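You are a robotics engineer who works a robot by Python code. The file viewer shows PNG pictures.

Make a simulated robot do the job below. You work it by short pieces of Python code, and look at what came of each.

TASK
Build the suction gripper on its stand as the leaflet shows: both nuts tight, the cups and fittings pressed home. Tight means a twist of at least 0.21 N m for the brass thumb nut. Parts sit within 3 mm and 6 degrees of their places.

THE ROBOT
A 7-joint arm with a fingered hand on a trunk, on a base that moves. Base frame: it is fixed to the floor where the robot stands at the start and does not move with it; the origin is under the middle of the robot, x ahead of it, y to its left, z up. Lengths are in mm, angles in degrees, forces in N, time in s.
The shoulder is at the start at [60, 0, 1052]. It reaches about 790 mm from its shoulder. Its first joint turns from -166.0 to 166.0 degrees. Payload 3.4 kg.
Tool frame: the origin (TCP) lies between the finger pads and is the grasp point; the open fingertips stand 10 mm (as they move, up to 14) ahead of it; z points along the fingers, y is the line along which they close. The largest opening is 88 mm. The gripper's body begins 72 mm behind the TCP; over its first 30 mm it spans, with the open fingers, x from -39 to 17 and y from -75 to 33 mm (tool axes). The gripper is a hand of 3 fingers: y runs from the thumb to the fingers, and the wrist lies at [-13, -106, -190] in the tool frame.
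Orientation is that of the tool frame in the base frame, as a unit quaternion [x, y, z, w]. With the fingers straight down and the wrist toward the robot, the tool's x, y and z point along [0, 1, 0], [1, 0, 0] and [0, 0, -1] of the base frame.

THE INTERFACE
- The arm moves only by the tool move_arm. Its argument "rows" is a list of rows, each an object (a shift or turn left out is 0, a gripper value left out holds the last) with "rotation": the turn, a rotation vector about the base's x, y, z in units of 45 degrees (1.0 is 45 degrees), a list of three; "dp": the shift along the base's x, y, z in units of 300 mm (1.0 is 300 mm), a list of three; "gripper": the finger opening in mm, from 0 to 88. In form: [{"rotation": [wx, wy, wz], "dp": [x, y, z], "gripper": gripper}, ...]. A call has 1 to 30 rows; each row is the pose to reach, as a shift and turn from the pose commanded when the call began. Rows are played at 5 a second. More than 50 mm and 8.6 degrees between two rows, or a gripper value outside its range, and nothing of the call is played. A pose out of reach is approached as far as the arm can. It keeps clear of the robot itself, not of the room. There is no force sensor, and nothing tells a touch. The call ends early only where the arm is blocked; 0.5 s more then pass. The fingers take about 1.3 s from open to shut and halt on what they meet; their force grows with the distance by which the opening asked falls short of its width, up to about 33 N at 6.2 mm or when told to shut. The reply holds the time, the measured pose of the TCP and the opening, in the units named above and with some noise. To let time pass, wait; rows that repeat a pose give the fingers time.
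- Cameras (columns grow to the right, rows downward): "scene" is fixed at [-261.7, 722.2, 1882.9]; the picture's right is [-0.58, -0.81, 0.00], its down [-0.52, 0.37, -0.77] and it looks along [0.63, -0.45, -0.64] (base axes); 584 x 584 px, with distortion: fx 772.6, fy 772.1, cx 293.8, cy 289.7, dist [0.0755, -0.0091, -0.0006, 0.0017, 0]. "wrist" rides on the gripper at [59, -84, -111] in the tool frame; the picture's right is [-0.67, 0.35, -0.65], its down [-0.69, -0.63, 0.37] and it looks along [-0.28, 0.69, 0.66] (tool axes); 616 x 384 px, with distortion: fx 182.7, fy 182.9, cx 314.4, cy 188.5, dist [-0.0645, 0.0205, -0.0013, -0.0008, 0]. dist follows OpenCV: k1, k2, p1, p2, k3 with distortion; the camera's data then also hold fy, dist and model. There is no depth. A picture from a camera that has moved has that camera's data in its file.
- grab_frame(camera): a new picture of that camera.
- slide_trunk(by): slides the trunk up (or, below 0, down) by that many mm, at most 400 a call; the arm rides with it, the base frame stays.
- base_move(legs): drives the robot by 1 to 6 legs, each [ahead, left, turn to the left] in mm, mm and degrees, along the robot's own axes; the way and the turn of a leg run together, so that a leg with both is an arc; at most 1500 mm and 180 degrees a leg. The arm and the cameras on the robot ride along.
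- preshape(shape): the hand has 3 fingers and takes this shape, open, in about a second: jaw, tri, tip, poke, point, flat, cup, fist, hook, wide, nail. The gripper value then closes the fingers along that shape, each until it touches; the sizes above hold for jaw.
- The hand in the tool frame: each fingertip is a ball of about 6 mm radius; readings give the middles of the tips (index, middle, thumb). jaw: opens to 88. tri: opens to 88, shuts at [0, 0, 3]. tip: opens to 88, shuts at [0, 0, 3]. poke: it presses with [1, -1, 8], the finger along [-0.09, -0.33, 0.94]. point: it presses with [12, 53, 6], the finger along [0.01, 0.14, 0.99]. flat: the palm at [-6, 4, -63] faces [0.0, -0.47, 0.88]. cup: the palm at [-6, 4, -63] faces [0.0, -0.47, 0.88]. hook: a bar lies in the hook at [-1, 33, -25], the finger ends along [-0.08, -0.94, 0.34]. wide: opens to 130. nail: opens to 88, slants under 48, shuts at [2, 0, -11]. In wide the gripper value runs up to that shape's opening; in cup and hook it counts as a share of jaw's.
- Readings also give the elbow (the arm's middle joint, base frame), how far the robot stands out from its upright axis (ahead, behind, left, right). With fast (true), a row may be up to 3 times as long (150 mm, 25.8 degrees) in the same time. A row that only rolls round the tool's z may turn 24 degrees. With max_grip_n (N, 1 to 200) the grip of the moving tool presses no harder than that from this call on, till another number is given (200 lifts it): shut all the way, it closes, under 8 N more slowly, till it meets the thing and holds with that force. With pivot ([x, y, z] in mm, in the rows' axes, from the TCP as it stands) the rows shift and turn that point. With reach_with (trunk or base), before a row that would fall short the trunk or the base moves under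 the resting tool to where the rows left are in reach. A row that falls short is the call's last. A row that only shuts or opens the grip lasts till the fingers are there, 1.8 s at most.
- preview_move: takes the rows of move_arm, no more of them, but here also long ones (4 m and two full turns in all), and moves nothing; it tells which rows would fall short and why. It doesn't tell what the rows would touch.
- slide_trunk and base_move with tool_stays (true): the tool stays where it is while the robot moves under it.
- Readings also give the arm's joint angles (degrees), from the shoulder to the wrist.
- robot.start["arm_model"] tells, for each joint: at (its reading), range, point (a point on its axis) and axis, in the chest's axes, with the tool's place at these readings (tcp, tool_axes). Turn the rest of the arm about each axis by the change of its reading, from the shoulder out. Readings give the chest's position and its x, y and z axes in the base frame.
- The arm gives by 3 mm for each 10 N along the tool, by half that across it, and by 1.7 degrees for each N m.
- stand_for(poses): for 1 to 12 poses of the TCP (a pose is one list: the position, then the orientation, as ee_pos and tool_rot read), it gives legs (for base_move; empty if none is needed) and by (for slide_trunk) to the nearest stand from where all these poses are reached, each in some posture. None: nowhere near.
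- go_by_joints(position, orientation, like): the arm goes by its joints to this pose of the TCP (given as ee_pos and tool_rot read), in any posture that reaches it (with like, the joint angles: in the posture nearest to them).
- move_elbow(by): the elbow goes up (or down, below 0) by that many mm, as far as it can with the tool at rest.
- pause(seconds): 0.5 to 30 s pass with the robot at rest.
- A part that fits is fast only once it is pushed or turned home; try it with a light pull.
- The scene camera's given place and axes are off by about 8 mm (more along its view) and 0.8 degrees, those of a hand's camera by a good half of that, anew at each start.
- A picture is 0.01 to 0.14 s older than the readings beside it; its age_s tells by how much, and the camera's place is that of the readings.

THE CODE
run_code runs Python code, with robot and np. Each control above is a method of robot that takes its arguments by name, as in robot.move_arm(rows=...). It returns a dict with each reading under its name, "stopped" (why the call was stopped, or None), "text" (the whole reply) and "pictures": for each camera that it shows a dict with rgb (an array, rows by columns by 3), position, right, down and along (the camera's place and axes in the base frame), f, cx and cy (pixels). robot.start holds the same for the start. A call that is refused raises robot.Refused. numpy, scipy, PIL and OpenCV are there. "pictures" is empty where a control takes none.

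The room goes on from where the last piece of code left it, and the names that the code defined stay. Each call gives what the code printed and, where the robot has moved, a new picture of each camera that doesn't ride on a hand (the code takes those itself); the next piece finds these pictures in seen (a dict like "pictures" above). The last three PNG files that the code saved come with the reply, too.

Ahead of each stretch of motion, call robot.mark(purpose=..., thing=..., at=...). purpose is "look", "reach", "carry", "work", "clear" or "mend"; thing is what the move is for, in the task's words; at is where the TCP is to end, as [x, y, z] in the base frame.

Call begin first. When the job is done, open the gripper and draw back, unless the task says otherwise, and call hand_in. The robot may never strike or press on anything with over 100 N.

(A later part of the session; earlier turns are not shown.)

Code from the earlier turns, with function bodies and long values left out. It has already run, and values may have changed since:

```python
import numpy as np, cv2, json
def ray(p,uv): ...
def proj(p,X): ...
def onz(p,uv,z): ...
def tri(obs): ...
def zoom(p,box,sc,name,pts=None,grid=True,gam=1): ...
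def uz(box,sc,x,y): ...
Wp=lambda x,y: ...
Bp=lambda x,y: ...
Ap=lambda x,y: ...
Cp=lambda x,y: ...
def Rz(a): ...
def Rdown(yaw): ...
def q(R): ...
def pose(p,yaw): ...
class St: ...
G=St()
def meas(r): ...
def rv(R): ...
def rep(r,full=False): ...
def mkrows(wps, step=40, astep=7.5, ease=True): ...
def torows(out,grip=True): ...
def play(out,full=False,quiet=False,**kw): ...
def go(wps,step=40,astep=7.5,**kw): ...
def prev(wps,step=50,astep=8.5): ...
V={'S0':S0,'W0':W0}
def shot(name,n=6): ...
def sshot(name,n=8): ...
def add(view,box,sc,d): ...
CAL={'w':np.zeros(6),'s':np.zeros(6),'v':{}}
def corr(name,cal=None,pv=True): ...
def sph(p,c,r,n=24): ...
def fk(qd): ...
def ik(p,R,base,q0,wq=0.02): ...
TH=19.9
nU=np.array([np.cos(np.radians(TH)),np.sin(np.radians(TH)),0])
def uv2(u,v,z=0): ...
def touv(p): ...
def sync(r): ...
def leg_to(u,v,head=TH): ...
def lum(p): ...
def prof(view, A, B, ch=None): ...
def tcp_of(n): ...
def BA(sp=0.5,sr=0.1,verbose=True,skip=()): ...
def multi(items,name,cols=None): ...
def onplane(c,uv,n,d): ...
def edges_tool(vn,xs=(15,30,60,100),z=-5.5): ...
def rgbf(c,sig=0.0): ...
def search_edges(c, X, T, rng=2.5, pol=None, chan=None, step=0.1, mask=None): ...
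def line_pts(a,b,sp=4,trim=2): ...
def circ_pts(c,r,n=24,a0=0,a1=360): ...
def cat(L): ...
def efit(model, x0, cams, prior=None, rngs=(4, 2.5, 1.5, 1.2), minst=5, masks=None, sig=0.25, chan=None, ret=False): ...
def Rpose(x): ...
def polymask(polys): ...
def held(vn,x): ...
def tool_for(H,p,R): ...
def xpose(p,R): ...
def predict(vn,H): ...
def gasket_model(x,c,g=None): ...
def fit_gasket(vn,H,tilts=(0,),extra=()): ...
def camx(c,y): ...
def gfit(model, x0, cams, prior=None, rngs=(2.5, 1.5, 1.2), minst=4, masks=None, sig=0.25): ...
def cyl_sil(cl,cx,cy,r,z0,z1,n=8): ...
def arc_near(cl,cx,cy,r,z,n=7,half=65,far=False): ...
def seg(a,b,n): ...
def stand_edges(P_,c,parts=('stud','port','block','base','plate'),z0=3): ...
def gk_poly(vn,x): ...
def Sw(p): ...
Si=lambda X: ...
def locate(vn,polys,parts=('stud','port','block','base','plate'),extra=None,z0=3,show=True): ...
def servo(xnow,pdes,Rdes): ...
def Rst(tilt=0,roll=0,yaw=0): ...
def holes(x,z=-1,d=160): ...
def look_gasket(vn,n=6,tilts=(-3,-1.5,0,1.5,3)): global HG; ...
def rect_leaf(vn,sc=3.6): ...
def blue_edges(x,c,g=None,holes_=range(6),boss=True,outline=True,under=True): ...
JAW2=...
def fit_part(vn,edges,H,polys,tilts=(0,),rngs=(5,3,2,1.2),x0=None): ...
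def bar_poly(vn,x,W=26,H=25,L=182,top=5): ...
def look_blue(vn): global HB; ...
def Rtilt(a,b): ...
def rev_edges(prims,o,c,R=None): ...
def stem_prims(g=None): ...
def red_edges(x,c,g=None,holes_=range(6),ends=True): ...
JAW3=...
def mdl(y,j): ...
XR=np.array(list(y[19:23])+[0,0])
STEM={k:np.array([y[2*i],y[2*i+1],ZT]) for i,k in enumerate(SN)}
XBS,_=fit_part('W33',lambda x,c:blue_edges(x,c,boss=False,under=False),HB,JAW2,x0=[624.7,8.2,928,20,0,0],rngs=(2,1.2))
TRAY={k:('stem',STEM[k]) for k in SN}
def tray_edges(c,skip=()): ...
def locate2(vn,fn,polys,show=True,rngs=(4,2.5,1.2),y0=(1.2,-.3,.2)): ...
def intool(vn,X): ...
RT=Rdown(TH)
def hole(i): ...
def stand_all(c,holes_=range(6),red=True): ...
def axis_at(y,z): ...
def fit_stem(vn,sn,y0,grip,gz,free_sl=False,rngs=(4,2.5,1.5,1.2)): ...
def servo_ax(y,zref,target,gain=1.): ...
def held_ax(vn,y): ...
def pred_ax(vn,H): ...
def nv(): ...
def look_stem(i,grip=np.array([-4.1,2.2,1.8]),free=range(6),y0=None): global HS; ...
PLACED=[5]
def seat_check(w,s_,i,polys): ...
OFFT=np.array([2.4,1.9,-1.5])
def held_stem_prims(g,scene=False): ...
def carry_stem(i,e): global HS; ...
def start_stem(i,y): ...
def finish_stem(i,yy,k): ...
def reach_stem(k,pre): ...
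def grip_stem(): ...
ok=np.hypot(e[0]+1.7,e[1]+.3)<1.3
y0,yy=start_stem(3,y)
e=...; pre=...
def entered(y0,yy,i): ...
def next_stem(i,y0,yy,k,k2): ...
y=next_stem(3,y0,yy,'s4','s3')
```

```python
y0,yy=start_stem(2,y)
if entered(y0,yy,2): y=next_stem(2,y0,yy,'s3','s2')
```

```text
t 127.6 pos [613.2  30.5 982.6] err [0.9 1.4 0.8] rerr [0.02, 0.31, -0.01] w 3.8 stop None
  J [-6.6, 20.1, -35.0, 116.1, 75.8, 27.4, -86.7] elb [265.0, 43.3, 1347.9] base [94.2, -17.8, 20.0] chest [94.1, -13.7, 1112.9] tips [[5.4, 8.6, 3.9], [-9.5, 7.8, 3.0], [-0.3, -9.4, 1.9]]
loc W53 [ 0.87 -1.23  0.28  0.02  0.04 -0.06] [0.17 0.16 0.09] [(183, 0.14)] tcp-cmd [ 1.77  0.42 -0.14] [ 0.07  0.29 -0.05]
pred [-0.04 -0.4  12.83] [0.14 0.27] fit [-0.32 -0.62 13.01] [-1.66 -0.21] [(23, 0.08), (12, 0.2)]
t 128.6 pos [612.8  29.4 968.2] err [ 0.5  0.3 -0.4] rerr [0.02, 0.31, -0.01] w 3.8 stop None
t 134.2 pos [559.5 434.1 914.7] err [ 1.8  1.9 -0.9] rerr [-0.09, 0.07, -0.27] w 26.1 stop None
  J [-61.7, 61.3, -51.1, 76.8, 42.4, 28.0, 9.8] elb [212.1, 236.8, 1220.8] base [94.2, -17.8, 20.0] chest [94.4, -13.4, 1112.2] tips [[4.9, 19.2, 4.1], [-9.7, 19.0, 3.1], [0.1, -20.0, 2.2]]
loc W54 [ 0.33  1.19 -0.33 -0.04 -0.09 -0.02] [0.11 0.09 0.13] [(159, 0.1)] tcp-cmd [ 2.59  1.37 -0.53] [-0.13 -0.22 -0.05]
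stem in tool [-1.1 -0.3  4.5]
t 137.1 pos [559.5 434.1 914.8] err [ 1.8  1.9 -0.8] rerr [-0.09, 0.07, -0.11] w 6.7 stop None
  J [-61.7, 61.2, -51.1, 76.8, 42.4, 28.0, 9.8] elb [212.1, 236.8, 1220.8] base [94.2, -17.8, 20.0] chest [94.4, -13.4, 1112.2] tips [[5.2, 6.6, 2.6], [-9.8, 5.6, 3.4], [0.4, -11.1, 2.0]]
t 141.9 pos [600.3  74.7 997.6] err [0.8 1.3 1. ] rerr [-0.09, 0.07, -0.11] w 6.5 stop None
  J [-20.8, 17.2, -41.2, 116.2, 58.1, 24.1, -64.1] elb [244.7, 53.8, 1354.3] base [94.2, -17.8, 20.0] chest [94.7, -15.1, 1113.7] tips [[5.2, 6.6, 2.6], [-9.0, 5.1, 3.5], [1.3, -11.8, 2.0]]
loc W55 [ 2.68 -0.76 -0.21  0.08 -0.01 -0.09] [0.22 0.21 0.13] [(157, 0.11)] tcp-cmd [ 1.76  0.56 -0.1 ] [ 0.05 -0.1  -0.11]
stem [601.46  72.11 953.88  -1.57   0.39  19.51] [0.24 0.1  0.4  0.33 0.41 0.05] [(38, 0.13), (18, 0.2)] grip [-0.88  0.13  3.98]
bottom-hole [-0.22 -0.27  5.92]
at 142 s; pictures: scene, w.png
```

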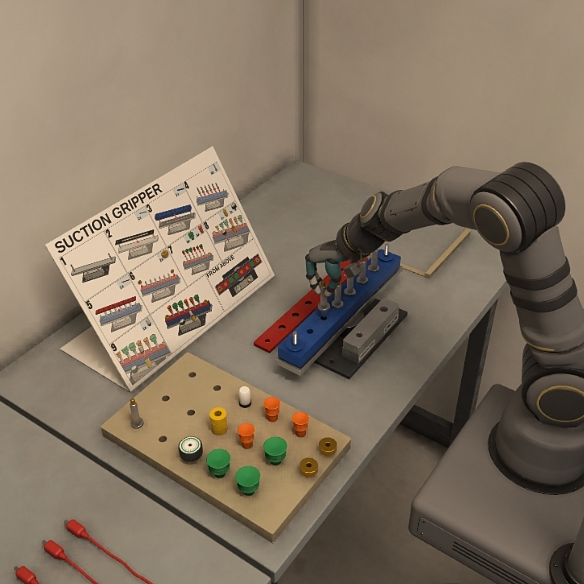

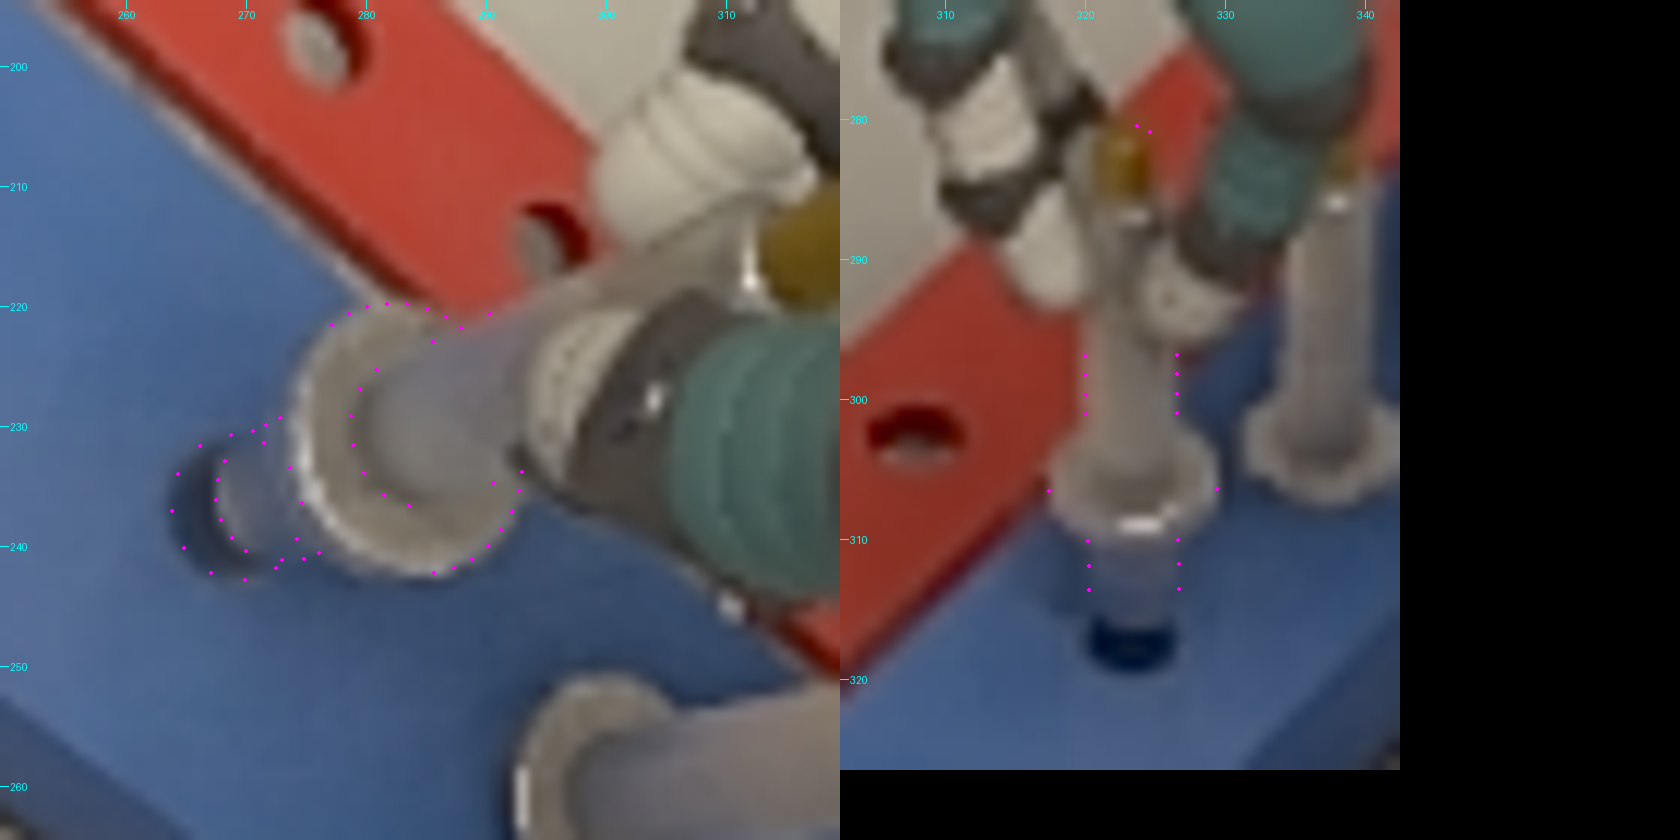

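```python
y0,yy=start_stem(1,y)
if entered(y0,yy,1): y=next_stem(1,y0,yy,'s2','s1')
```

```text
t 143.5 pos [601.3  72.8 986.3] err [2.  0.9 1.1] rerr [-0.15, 0.23, -0.11] w 6.5 stop None
  J [-16.5, 18.3, -37.7, 117.0, 65.5, 24.0, -71.4] elb [251.6, 52.5, 1351.8] base [94.2, -17.8, 20.0] chest [94.8, -15.1, 1113.7] tips [[5.2, 6.6, 2.6], [-9.0, 5.1, 3.5], [1.3, -11.8, 2.0]]
loc W56 [ 1.28 -0.44  0.36  0.06 -0.    0.01] [0.21 0.2  0.12] [(154, 0.09)] tcp-cmd [1.99 0.5  0.29] [ 0.06  0.12 -0.12]
pred [ 0.07 -0.05 14.36] [0.01 0.22] fit [-0.13 -0.24 15.07] [-1.54 -0.49] [(25, 0.11), (12, 0.3)]
t 144.6 pos [599.5  73.3 970.4] err [0.2 1.4 0.2] rerr [-0.21, 0.13, -0.11] w 6.6 stop None
t 150.5 pos [613.2 454.4 914.9] err [ 0.8  2.1 -0.7] rerr [-0.06, 0.32, -0.11] w 26.7 stop None
  J [-48.8, 71.7, -50.3, 52.4, 40.4, 37.2, 15.1] elb [268.0, 233.2, 1177.1] base [94.2, -17.8, 20.0] chest [95.6, -14.2, 1113.3] tips [[5.2, 19.1, 3.0], [-8.8, 18.8, 2.9], [-0.2, -20.3, 2.1]]
loc W57 [ 0.34  0.72 -0.15  0.09  0.03  0.05] [0.38 0.2  0.43] [(26, 0.11)] tcp-cmd [ 1.65  2.91 -0.15] [0.12 0.12 0.05]
stem in tool [-2.9  0.1  4.8]
t 152.6 pos [613.  454.3 915. ] err [ 0.6  2.  -0.6] rerr [-0.06, 0.32, -0.11] w 4.4 stop None
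  J [-48.8, 71.6, -50.2, 52.5, 40.4, 37.1, 15.0] elb [268.0, 233.2, 1177.1] base [94.2, -17.8, 20.0] chest [95.5, -14.3, 1113.3] tips [[5.3, 0.4, 1.9], [-10.0, 8.7, 3.0], [1.7, -7.7, 2.1]]
t 157.5 pos [583.2 119.2 995.5] err [-0.1  1.9 -1.5] rerr [-0.06, 0.32, -0.11] w 2.9 stop None
  J [-29.5, 15.1, -41.9, 118.9, 51.1, 19.3, -52.4] elb [228.1, 61.5, 1358.1] base [94.2, -17.8, 20.0] chest [94.1, -14.6, 1112.8] tips [[4.3, -1.0, 1.9], [-9.3, 9.1, 3.6], [-0.2, -9.0, 1.5]]
loc W58 [ 1.79  0.67 -0.27 -0.01  0.06 -0.14] [0.3  0.24 0.24] [(141, 0.11)] tcp-cmd [ 1.32  1.16 -2.39] [ 0.    0.17 -0.03]
stem [583.56 115.12 950.92   0.65   2.67  19.5 ] [0.27 0.12 0.45 0.28 0.33 0.05] [(33, 0.22), (19, 0.39)] grip [-3.79 -0.53  5.04]
bottom-hole [-3.59  1.18  2.99]
at 158 s; pictures: scene, w.png
```

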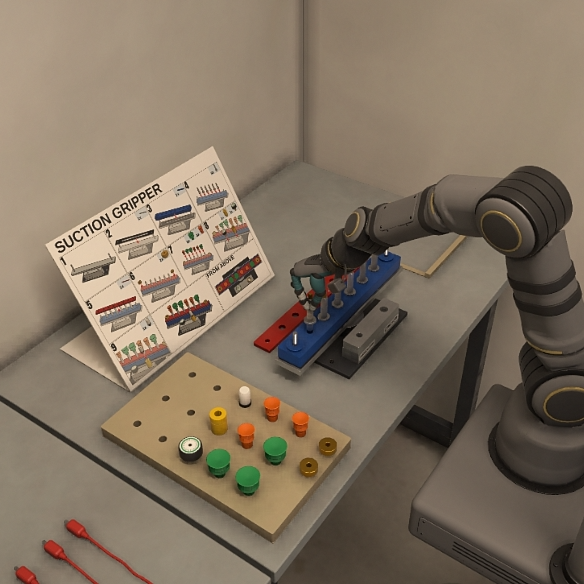

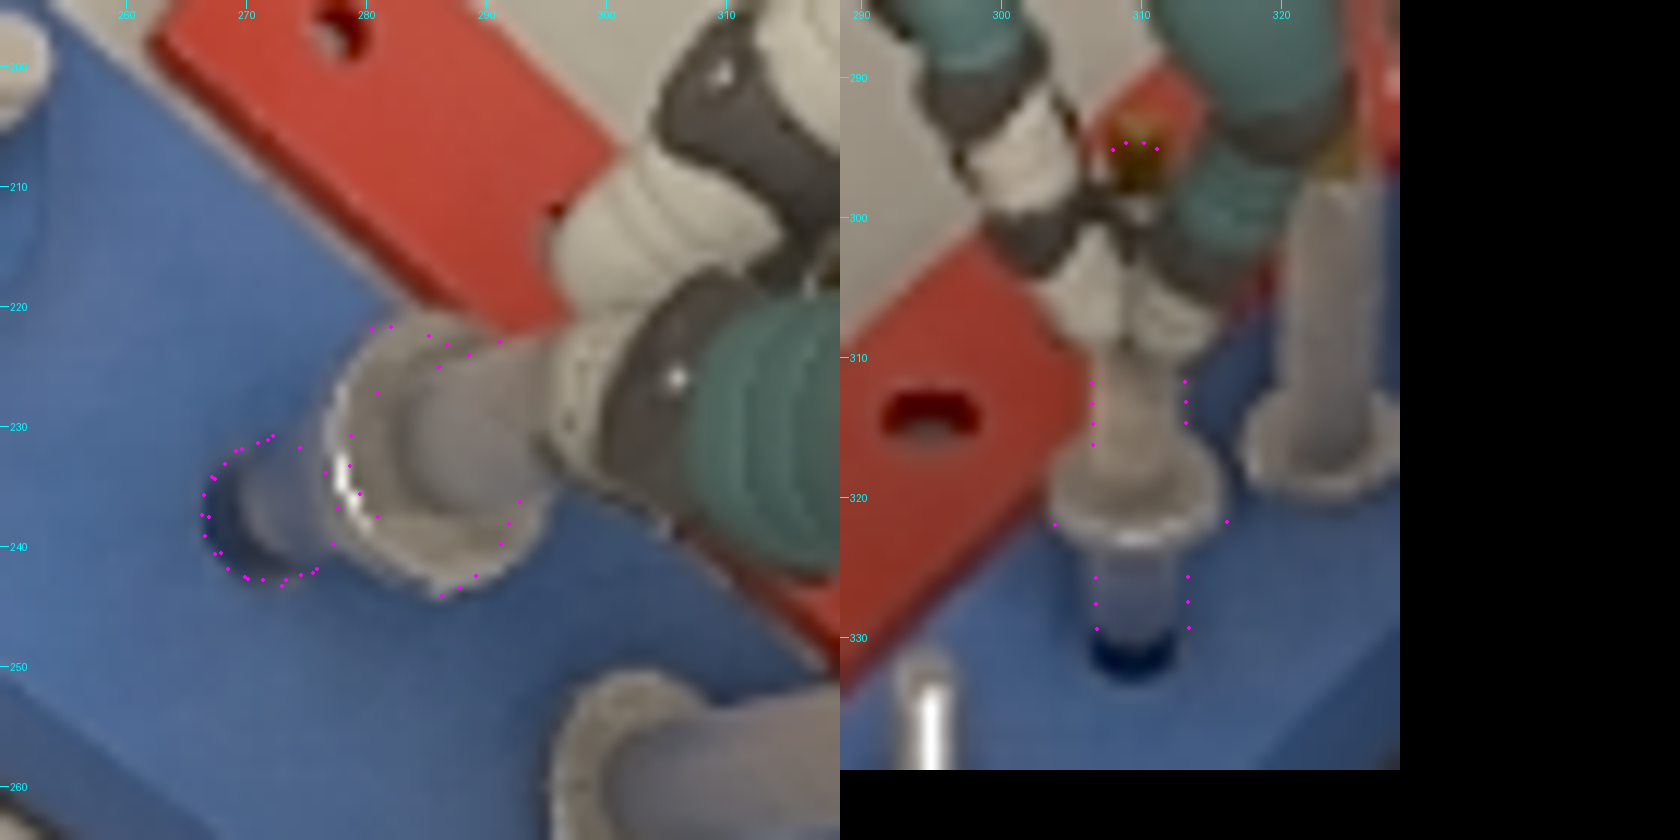

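```python
tp,tR=tcp_of('W58'); c=corr('W58')
fc=onplane(c,(286.6,232),[0,0,1],tp[2]-41.5+2.5); g_=tp+tR@[-4.2,2.3,2.8]; a=(g_-fc)/np.linalg.norm(g_-fc)
y0=[*(fc-2.5*a),np.degrees(-a[1]),np.degrees(a[0])]
y=fit_stem('W58','S58',y0,np.array([-4.1,2.2,3]),38.7,rngs=(2,1.5,1.2)); HS=held_ax('W58',y)
print('bottom-hole',axis_at(y,-19.5)-hole(0))
u,v=proj(corr('S58'),hole(0))[0].astype(int)
multi([(V['W58'],(250,195,320,265),10,fit_stem.pts[0],.7),(V['S58'],(u-20,v-45,u+20,v+10),12,fit_stem.pts[1],.7)],'w.png',2)
```

```text
stem [585.99 114.6  953.37   1.24   1.17  19.5 ] [0.25 0.11 0.4  0.34 0.44 0.05] [(37, 0.15), (16, 0.14)] grip [-5.13  0.49  2.55]
bottom-hole [-0.7  0.9  5.4]
at 158 s; pictures: w.png
```

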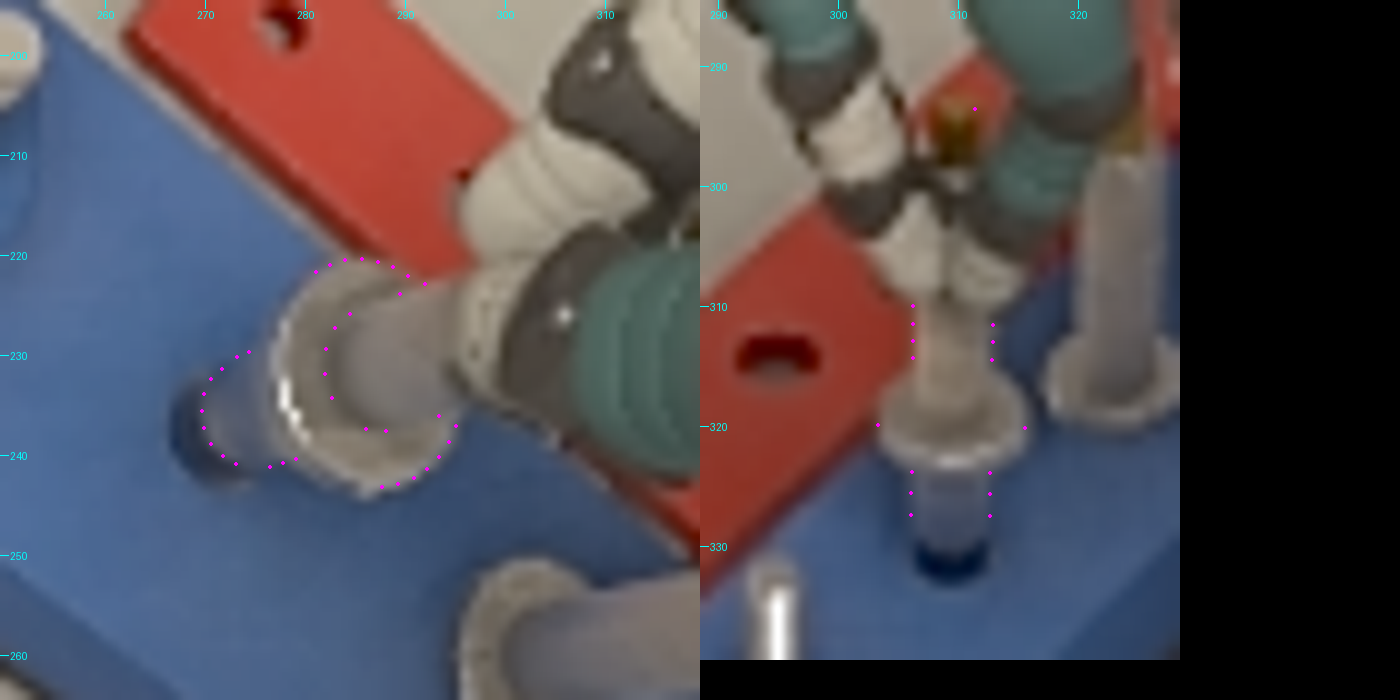

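```python
y0,yy=start_stem(0,y)
if entered(y0,yy,0):
    pre=finish_stem(0,(y0+yy)/2,'s1')
    r=go(pre+[(pre[-1][0]+[4,-4,34],RT,40)],step=[14,22,20],full=True)
    w,s_=nv(); shot(w); sshot(s_)
    zoom(V[w],(0,0,616,384),2.5,'w2.png',gam=.8); zoom(V[s_],(250,190,450,390),7,'a.png',gam=.8)
```

```text
t 159.2 pos [583.2 118.5 984.6] err [ 0.6  0.7 -1.3] rerr [-0.29, 0.0, 0.05] w 2.9 stop None
  J [-28.0, 15.7, -39.1, 120.3, 54.0, 15.4, -55.9] elb [231.8, 63.7, 1355.9] base [94.2, -17.8, 20.0] chest [94.1, -14.6, 1112.8] tips [[4.3, -1.0, 1.9], [-9.3, 9.1, 3.6], [-0.2, -9.0, 1.5]]
loc W59 [ 2.07 -0.76  0.76  0.    0.04  0.  ] [0.3  0.22 0.21] [(146, 0.16)] tcp-cmd [ 1.76  0.83 -1.52] [-0.24 -0.   -0.01]
pred [ 0.51 -0.45 14.89] [-0.24 -0.17] fit [ 0.65 -0.33 15.  ] [-2.31 -3.69] [(26, 0.11), (14, 0.15)]
t 160.3 pos [583.9 118.1 971.4] err [1.3 0.3 0.7] rerr [-0.29, 0.0, 0.05] w 2.9 stop None
t 163.3 pos [ 587.6  112.9 1042.3] err [ 1.  -0.9  1.6] rerr [-0.31, 0.36, 0.05] w 38.3 stop None
  J [-37.0, 10.9, -50.7, 114.8, 35.2, 25.6, -38.0] elb [207.3, 49.0, 1364.0] base [94.2, -17.8, 20.0] chest [94.0, -14.7, 1112.8] tips [[4.9, 26.6, 4.4], [-8.8, 26.1, 4.3], [0.5, -26.8, 3.1]]
at 163 s; pictures: scene, w.png, w2.png, a.png
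```

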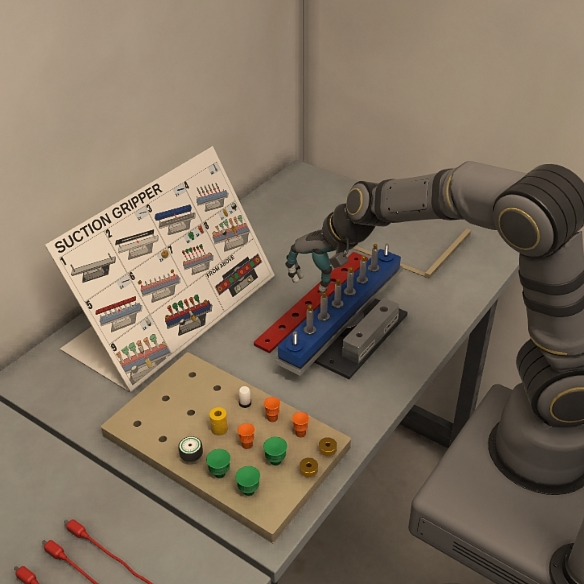

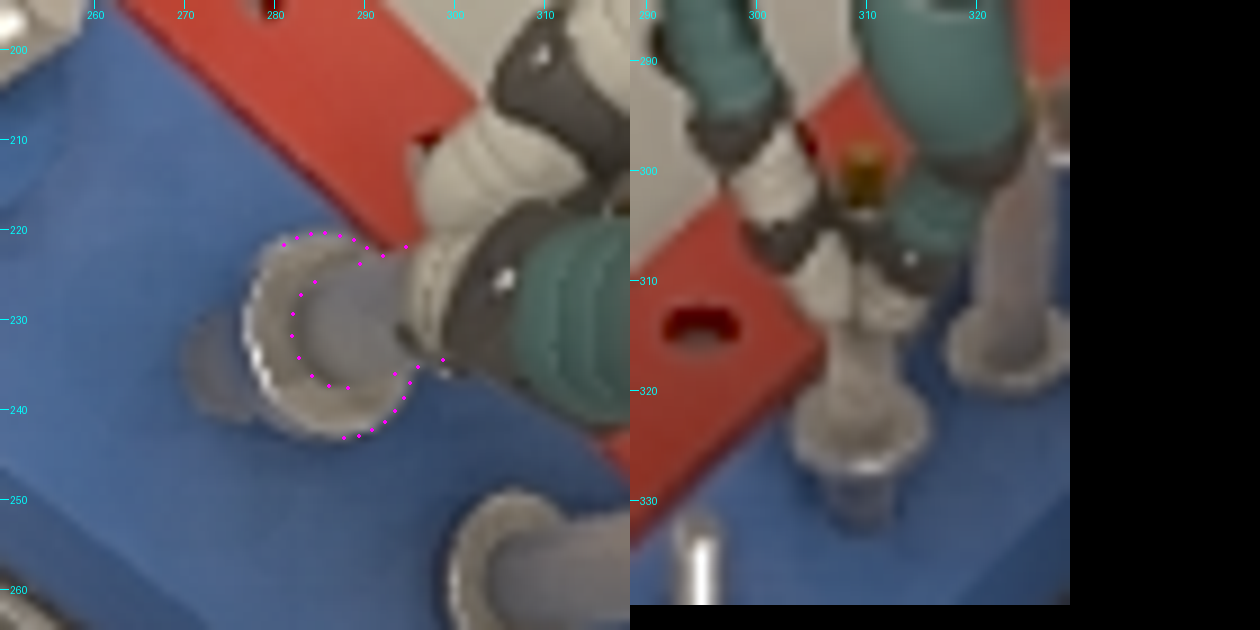

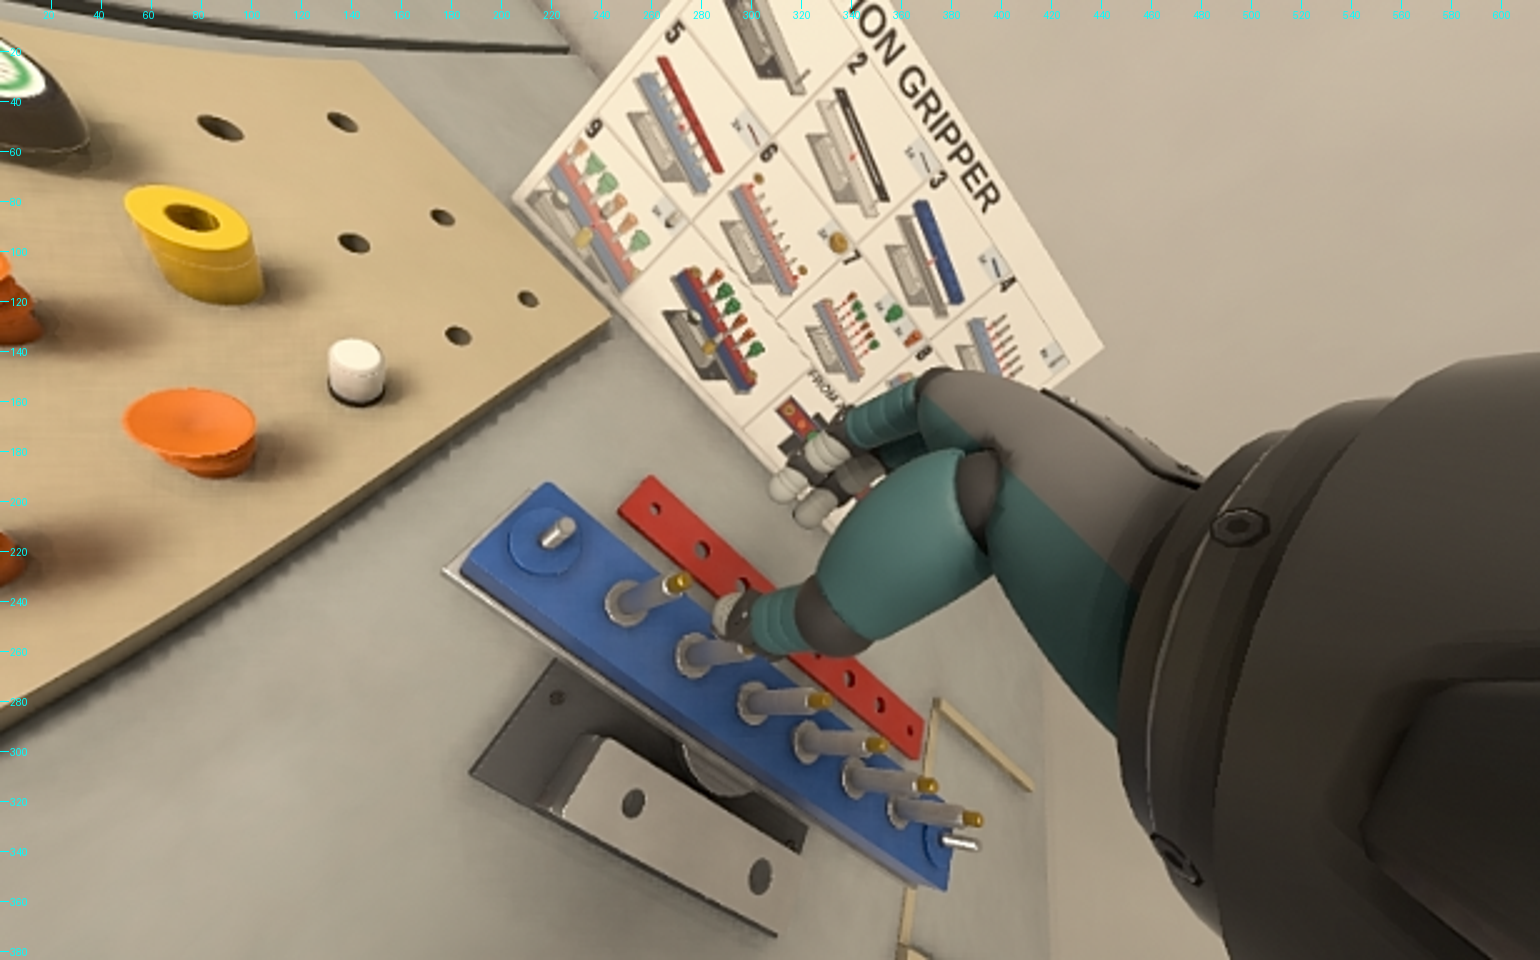

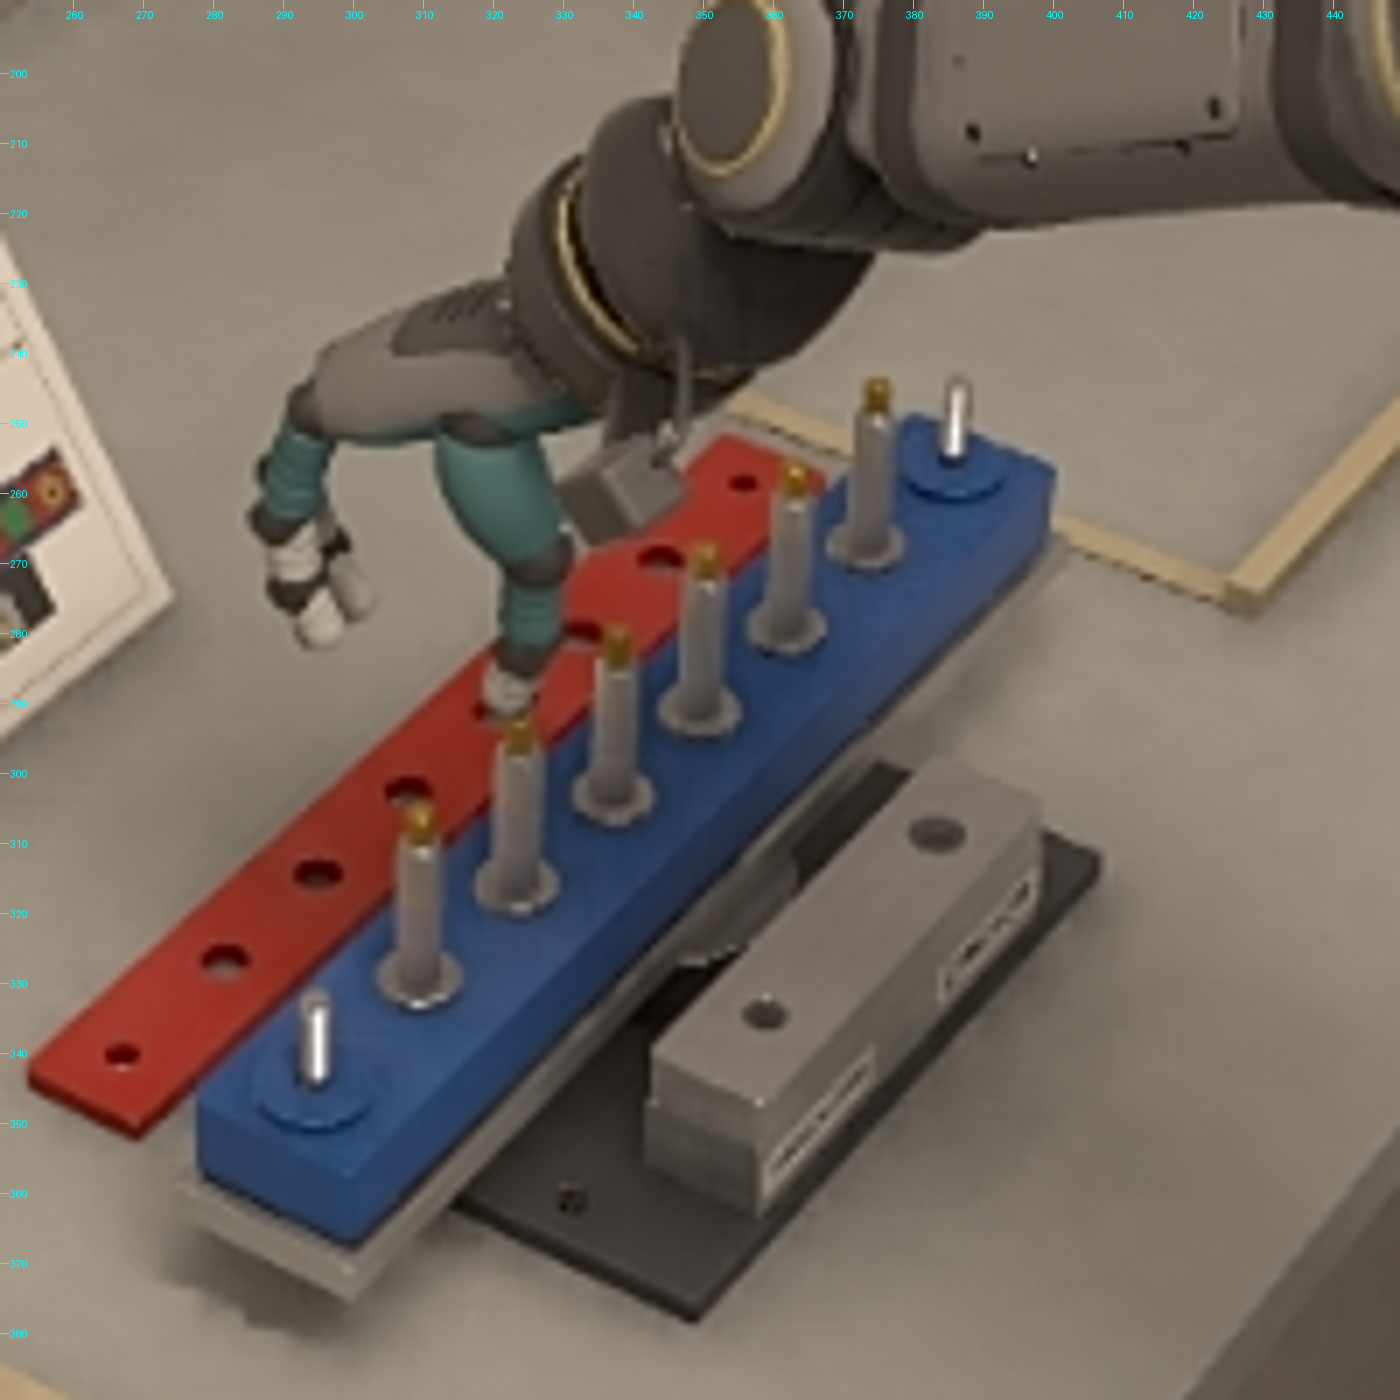

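```python
def mkbase(u,v,h=TH,z=1113):
    b=uv2(u,v); return (b[0],b[1],h,z)
def track(path,base,q0,wq=0.02):
    out=[]; q_=np.array(q0,float)
    for p_,R_ in path:
        q_,e_=ik(p_,R_,base,q_,wq); out.append((q_.copy(),e_))
    return out
def joints_w(q_,base):
    pts=fk(q_)[2]; return pts@Rz(base[2]).T+[base[0],base[1],base[3]]
qn=np.array(G.last['joint angles'])
for ub,vb in((205,-200),(225,-200)):
  base=mkbase(ub,vb); st=touv(G.p)+[ub-82.5,vb+48.8,0]; print('base',ub,vb,'start',st)
  for sg in(1,-1):
    path=[(uv2(*(st+(np.array([690,-247.6,1040])-st)*t)),Rdown(TH+sg*180*t)) for t in np.linspace(0,1,16)]+[(uv2(690-5*t,-247.6,1040-182*t),Rdown(TH+sg*180)) for t in np.linspace(0,1,6)]
    o=track(path,base,qn)
    print(sg,'maxerr',round(max(e for _,e in o),2),[o[i][0].round(0).tolist() for i in(7,15,21)],'elbow',touv(joints_w(o[-1][0],base)[3]))
```

```text
base 205 -200 start [ 712.8 -243.9 1040.7]
1 maxerr 4.93 [[-2.0, 34.0, -29.0, 82.0, 51.0, 86.0, -121.0], [20.0, 51.0, 33.0, 56.0, -20.0, 115.0, -172.0], [27.0, 74.0, 48.0, 60.0, -41.0, 100.0, -164.0]] elbow [ 506.1 -296.4 1160.7]
-1 maxerr 1.16 [[-65.0, 61.0, -89.0, 97.0, 30.0, 65.0, 62.0], [-2.0, 49.0, -12.0, 53.0, 4.0, 115.0, 172.0], [-17.0, 72.0, -41.0, 60.0, 31.0, 97.0, 160.0]] elbow [ 516.8 -147.6 1169.8]
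base 225 -200 start [ 732.8 -243.9 1040.7]
1 maxerr 0.0 [[-3.0, 32.0, -30.0, 85.0, 50.0, 86.0, -122.0], [22.0, 47.0, 33.0, 63.0, -19.0, 114.0, -172.0], [32.0, 72.0, 50.0, 69.0, -43.0, 98.0, -161.0]] elbow [ 515.5 -314.4 1172.3]
-1 maxerr 0.0 [[-67.0, 61.0, -90.0, 99.0, 30.0, 65.0, 61.0], [-23.0, 53.0, -52.0, 63.0, 25.0, 115.0, 156.0], [-24.0, 72.0, -50.0, 69.0, 37.0, 96.0, 154.0]] elbow [ 528.7 -121.2 1174. ]
at 163 s; pictures: none, as the robot has not moved
```

```python
pr=np.array([XR[0],XR[1],859.5])
robot.mark(purpose='reach',thing='red clamp bar',at=pr.tolist())
cmd_l=Rz(-G.last['robot x, y, heading'][2])@(G.p-[*G.last['robot x, y, heading'][:2],0]); Rl=Rz(-G.last['robot x, y, heading'][2])@G.R
L=leg_to(229,-200); print(L)
r=robot.base_move(legs=[L]); G.last=r; bx,by,bh=r['robot x, y, heading']
G.p=Rz(bh)@cmd_l+[bx,by,0]; G.R=Rz(bh)@Rl; rep(r,True); print(touv(np.array([bx,by,0])))
def flip_path(sg,n=24):
    p0=G.p.copy(); p1=pr+[0,0,150]+6*nU; y0_=np.degrees(np.arctan2(G.R[1,1],G.R[0,1])); y1=XR[3]+180*sg
    return [(p0+(p1-p0)*t**2,Rdown(y0_+(y1-y0_)*t),40+18*t) for t in np.linspace(0,1,n+1)[1:]]
for sg in(1,-1):
    o=flip_path(sg,12); o+=[(pr+[0,0,z],o[-1][1],58) for z in(100,50,0)]
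    rows=torows(o)
    for j,rw in enumerate(rows): 
        a=np.array(rw['rotation'])*45
        if j>6 and a[2]*sg<0: rw['rotation']=((a-a/np.linalg.norm(a)*360)/45).tolist()
    print(sg,robot.preview_move(rows=rows)['text'])
```

```text
[146.35163112335167, -151.32691039617313, -0.10000000000000142]
t 165.2 pos [ 779.3   22.7 1041.4] err [ 0.7 -9.   0.7] rerr [-0.12, 0.23, -0.31] w 38.4 stop None
  J [-36.9, 11.0, -50.6, 114.7, 35.3, 25.7, -38.1] elb [403.2, -38.0, 1364.5] base [286.6, -101.6, 20.2] chest [284.4, -103.3, 1112.8] tips [[4.9, 26.6, 4.4], [-8.8, 26.1, 4.3], [0.5, -26.8, 3.1]]
[ 234.9 -193.1    0. ]
1 every row is in reach
fingertips at the last pose, as now bent (base frame): [[706.0, -22.0, 856.0], [702.0, -9.0, 856.0], [755.0, 1.0, 857.0]]
-1 every row is in reach
fingertips at the last pose, as now bent (base frame): [[706.0, -22.0, 856.0], [702.0, -9.0, 856.0], [755.0, 1.0, 857.0]]
at 165 s; pictures: scene
```

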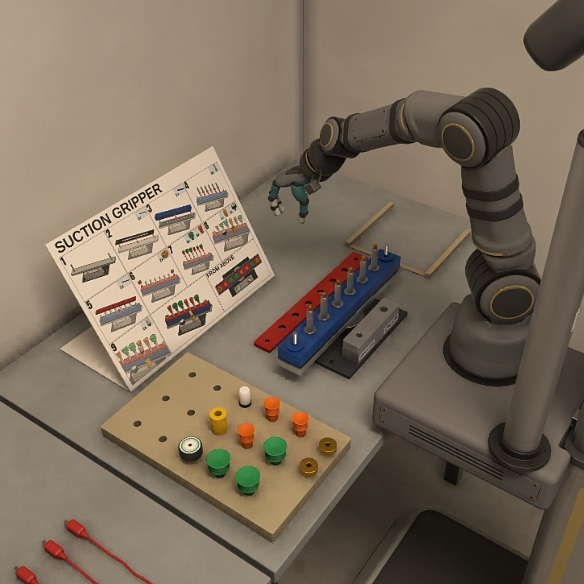

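```python
G.p=np.array(G.last['ee_pos'])-[.6,0,0]; G.R=Rdown(19.9+.0)
tpm,tRm=meas(G.last); G.R=Rdown(np.degrees(np.arctan2(tRm[1,1],tRm[0,1])))
o=flip_path(1,23)
r=play(o,full=True,max_grip_n=200)
RF=G.R.copy()
w,s_=nv(); shot(w); sshot(s_); print(w)
zoom(V[w],(0,0,616,384),2.5,'w.png',np.vstack([proj(corr(w),red_edges(XR,corr(w))[0]),proj(corr(w),blue_edges(XBS,corr(w),holes_=[],boss=False)[0])]),gam=.8)
```

```text
t 170.4 pos [ 734.     3.4 1009.6] err [-0.2  1.   0.1] rerr [0.12, -0.23, 0.21] w 58.7 stop None
  J [22.6, 46.8, 30.2, 67.5, -18.2, 107.9, -173.1] elb [552.3, -74.4, 1268.4] base [286.5, -101.5, 20.2] chest [284.5, -103.0, 1112.3] tips [[6.1, 34.4, 4.1], [-9.3, 33.6, 2.9], [-0.7, -35.8, 3.1]]
W61
at 170 s; pictures: scene, w.png
```

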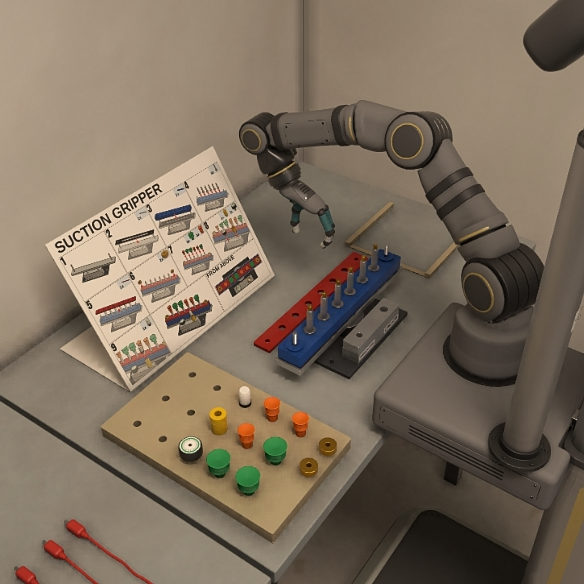

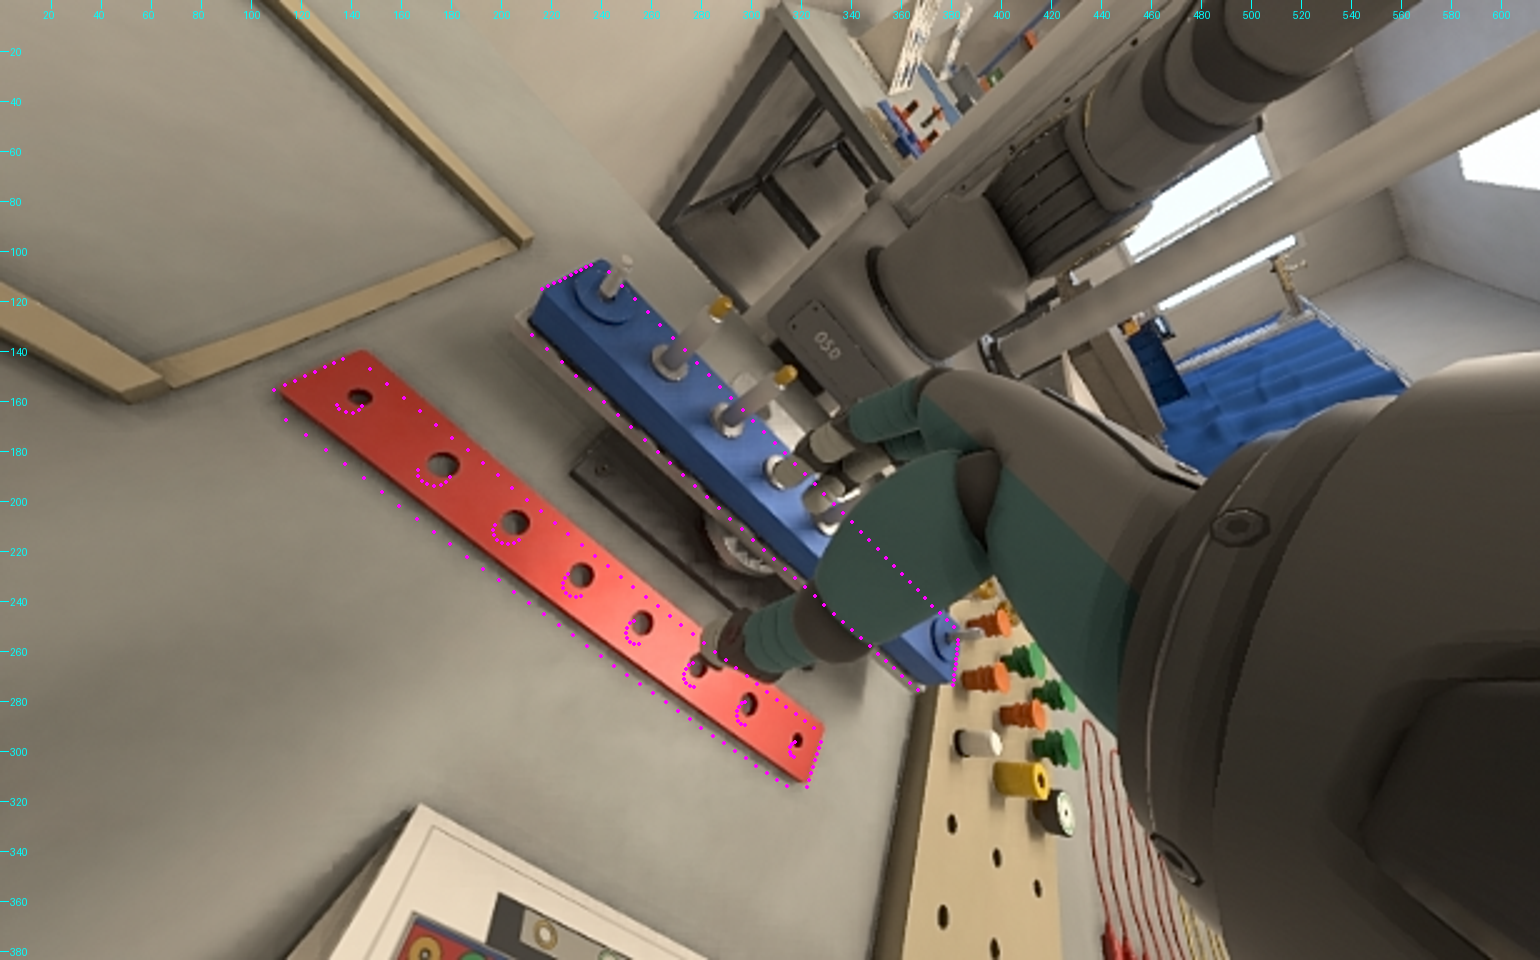

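```python
import inspect
def locate3(vn,fn,polys,y0=(0,0,0),sg=(4,4,2,.15,.15,.4),rngs=(7,4,2.5,1.2),show=True):
    c0=corr(vn,pv=False); y0=np.array(list(y0)+[0,0,0.][:6-len(y0)],float)
    y,sd,info=gfit(lambda y,j:(camx(c0,y),)+fn(camx(c0,y)),y0,[c0],prior=lambda y:(y-y0)/np.array(sg),masks=[polymask(polys)],rngs=rngs)
    CAL['v'][vn]=y
    if show:
        with np.printoptions(precision=2): print('loc',vn,y,sd,info,'tcp-cmd',tcp_of(vn)[0]-V[vn]['cp'],rv(tcp_of(vn)[1]@V[vn]['cR'].T))
    return y
fn=lambda c: cat([red_edges(XR,c),blue_edges(XBS,c,holes_=[],boss=False)])
y=locate3('W61',fn,JAW2,y0=(3,-2,0))
c=corr('W61'); X,T=fn(c)
zoom(c,(0,0,616,384),2,'a.png',pts=proj(c,X))
```

```text
loc W61 [ 5.43  3.07 -0.11 -0.1  -0.    0.02] [0.42 0.4  0.25 0.06 0.09 0.04] [(135, 0.14)] tcp-cmd [ 5.34  1.78 -0.22] [ 0.11 -0.14  0.28]
at 170 s; pictures: a.png
```

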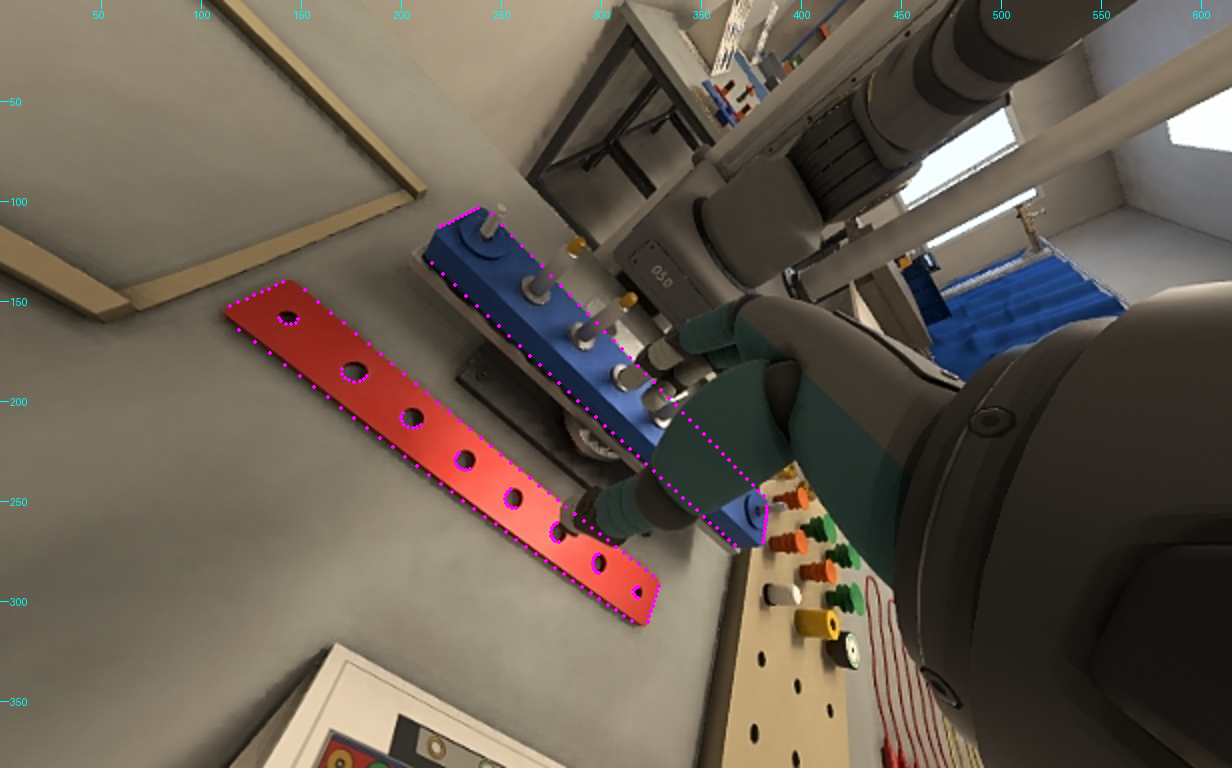

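```python
OFF=np.array([5.3,1.8,-0.2])
pr=np.array([XR[0],XR[1],859.3])
RF=Rz(-0.28)@G.R
robot.mark(purpose='reach',thing='red clamp bar',at=list(pr-OFF))
p1=pr-OFF+[0,0,18]
go([(p1+[0,0,60],RF,58),(p1,RF,58),(p1,RF,58)],step=35,full=True)
wn,sn=nv(); shot(wn); print(wn)
fn=lambda c: red_edges(XR,c)
y=locate3(wn,fn,JAW2,y0=(5.4,3,0),sg=(2,2,1.5,.12,.12,.3),rngs=(5,2.5,1.2))
c=corr(wn); X,T=fn(c)
zoom(c,(0,0,616,384),2,'a.png',pts=proj(c,X))
```

```text
t 171.9 pos [723.9  -0.2 878.6] err [0.6 1.3 1.1] rerr [0.19, -0.13, 0.24] w 58.7 stop None
  J [22.2, 57.7, 27.1, 74.5, -21.7, 90.7, -171.3] elb [576.8, -75.8, 1227.7] base [286.5, -101.5, 20.2] chest [284.4, -103.1, 1112.3] tips [[6.1, 34.4, 4.1], [-9.3, 33.6, 2.9], [-0.7, -35.8, 3.1]]
W62
loc W62 [ 4.84  1.35  0.24  0.06 -0.12  0.01] [0.24 0.19 0.17 0.04 0.1  0.02] [(120, 0.12)] tcp-cmd [4.92 1.44 0.88] [ 0.26 -0.21  0.36]
at 172 s; pictures: scene, a.png
```

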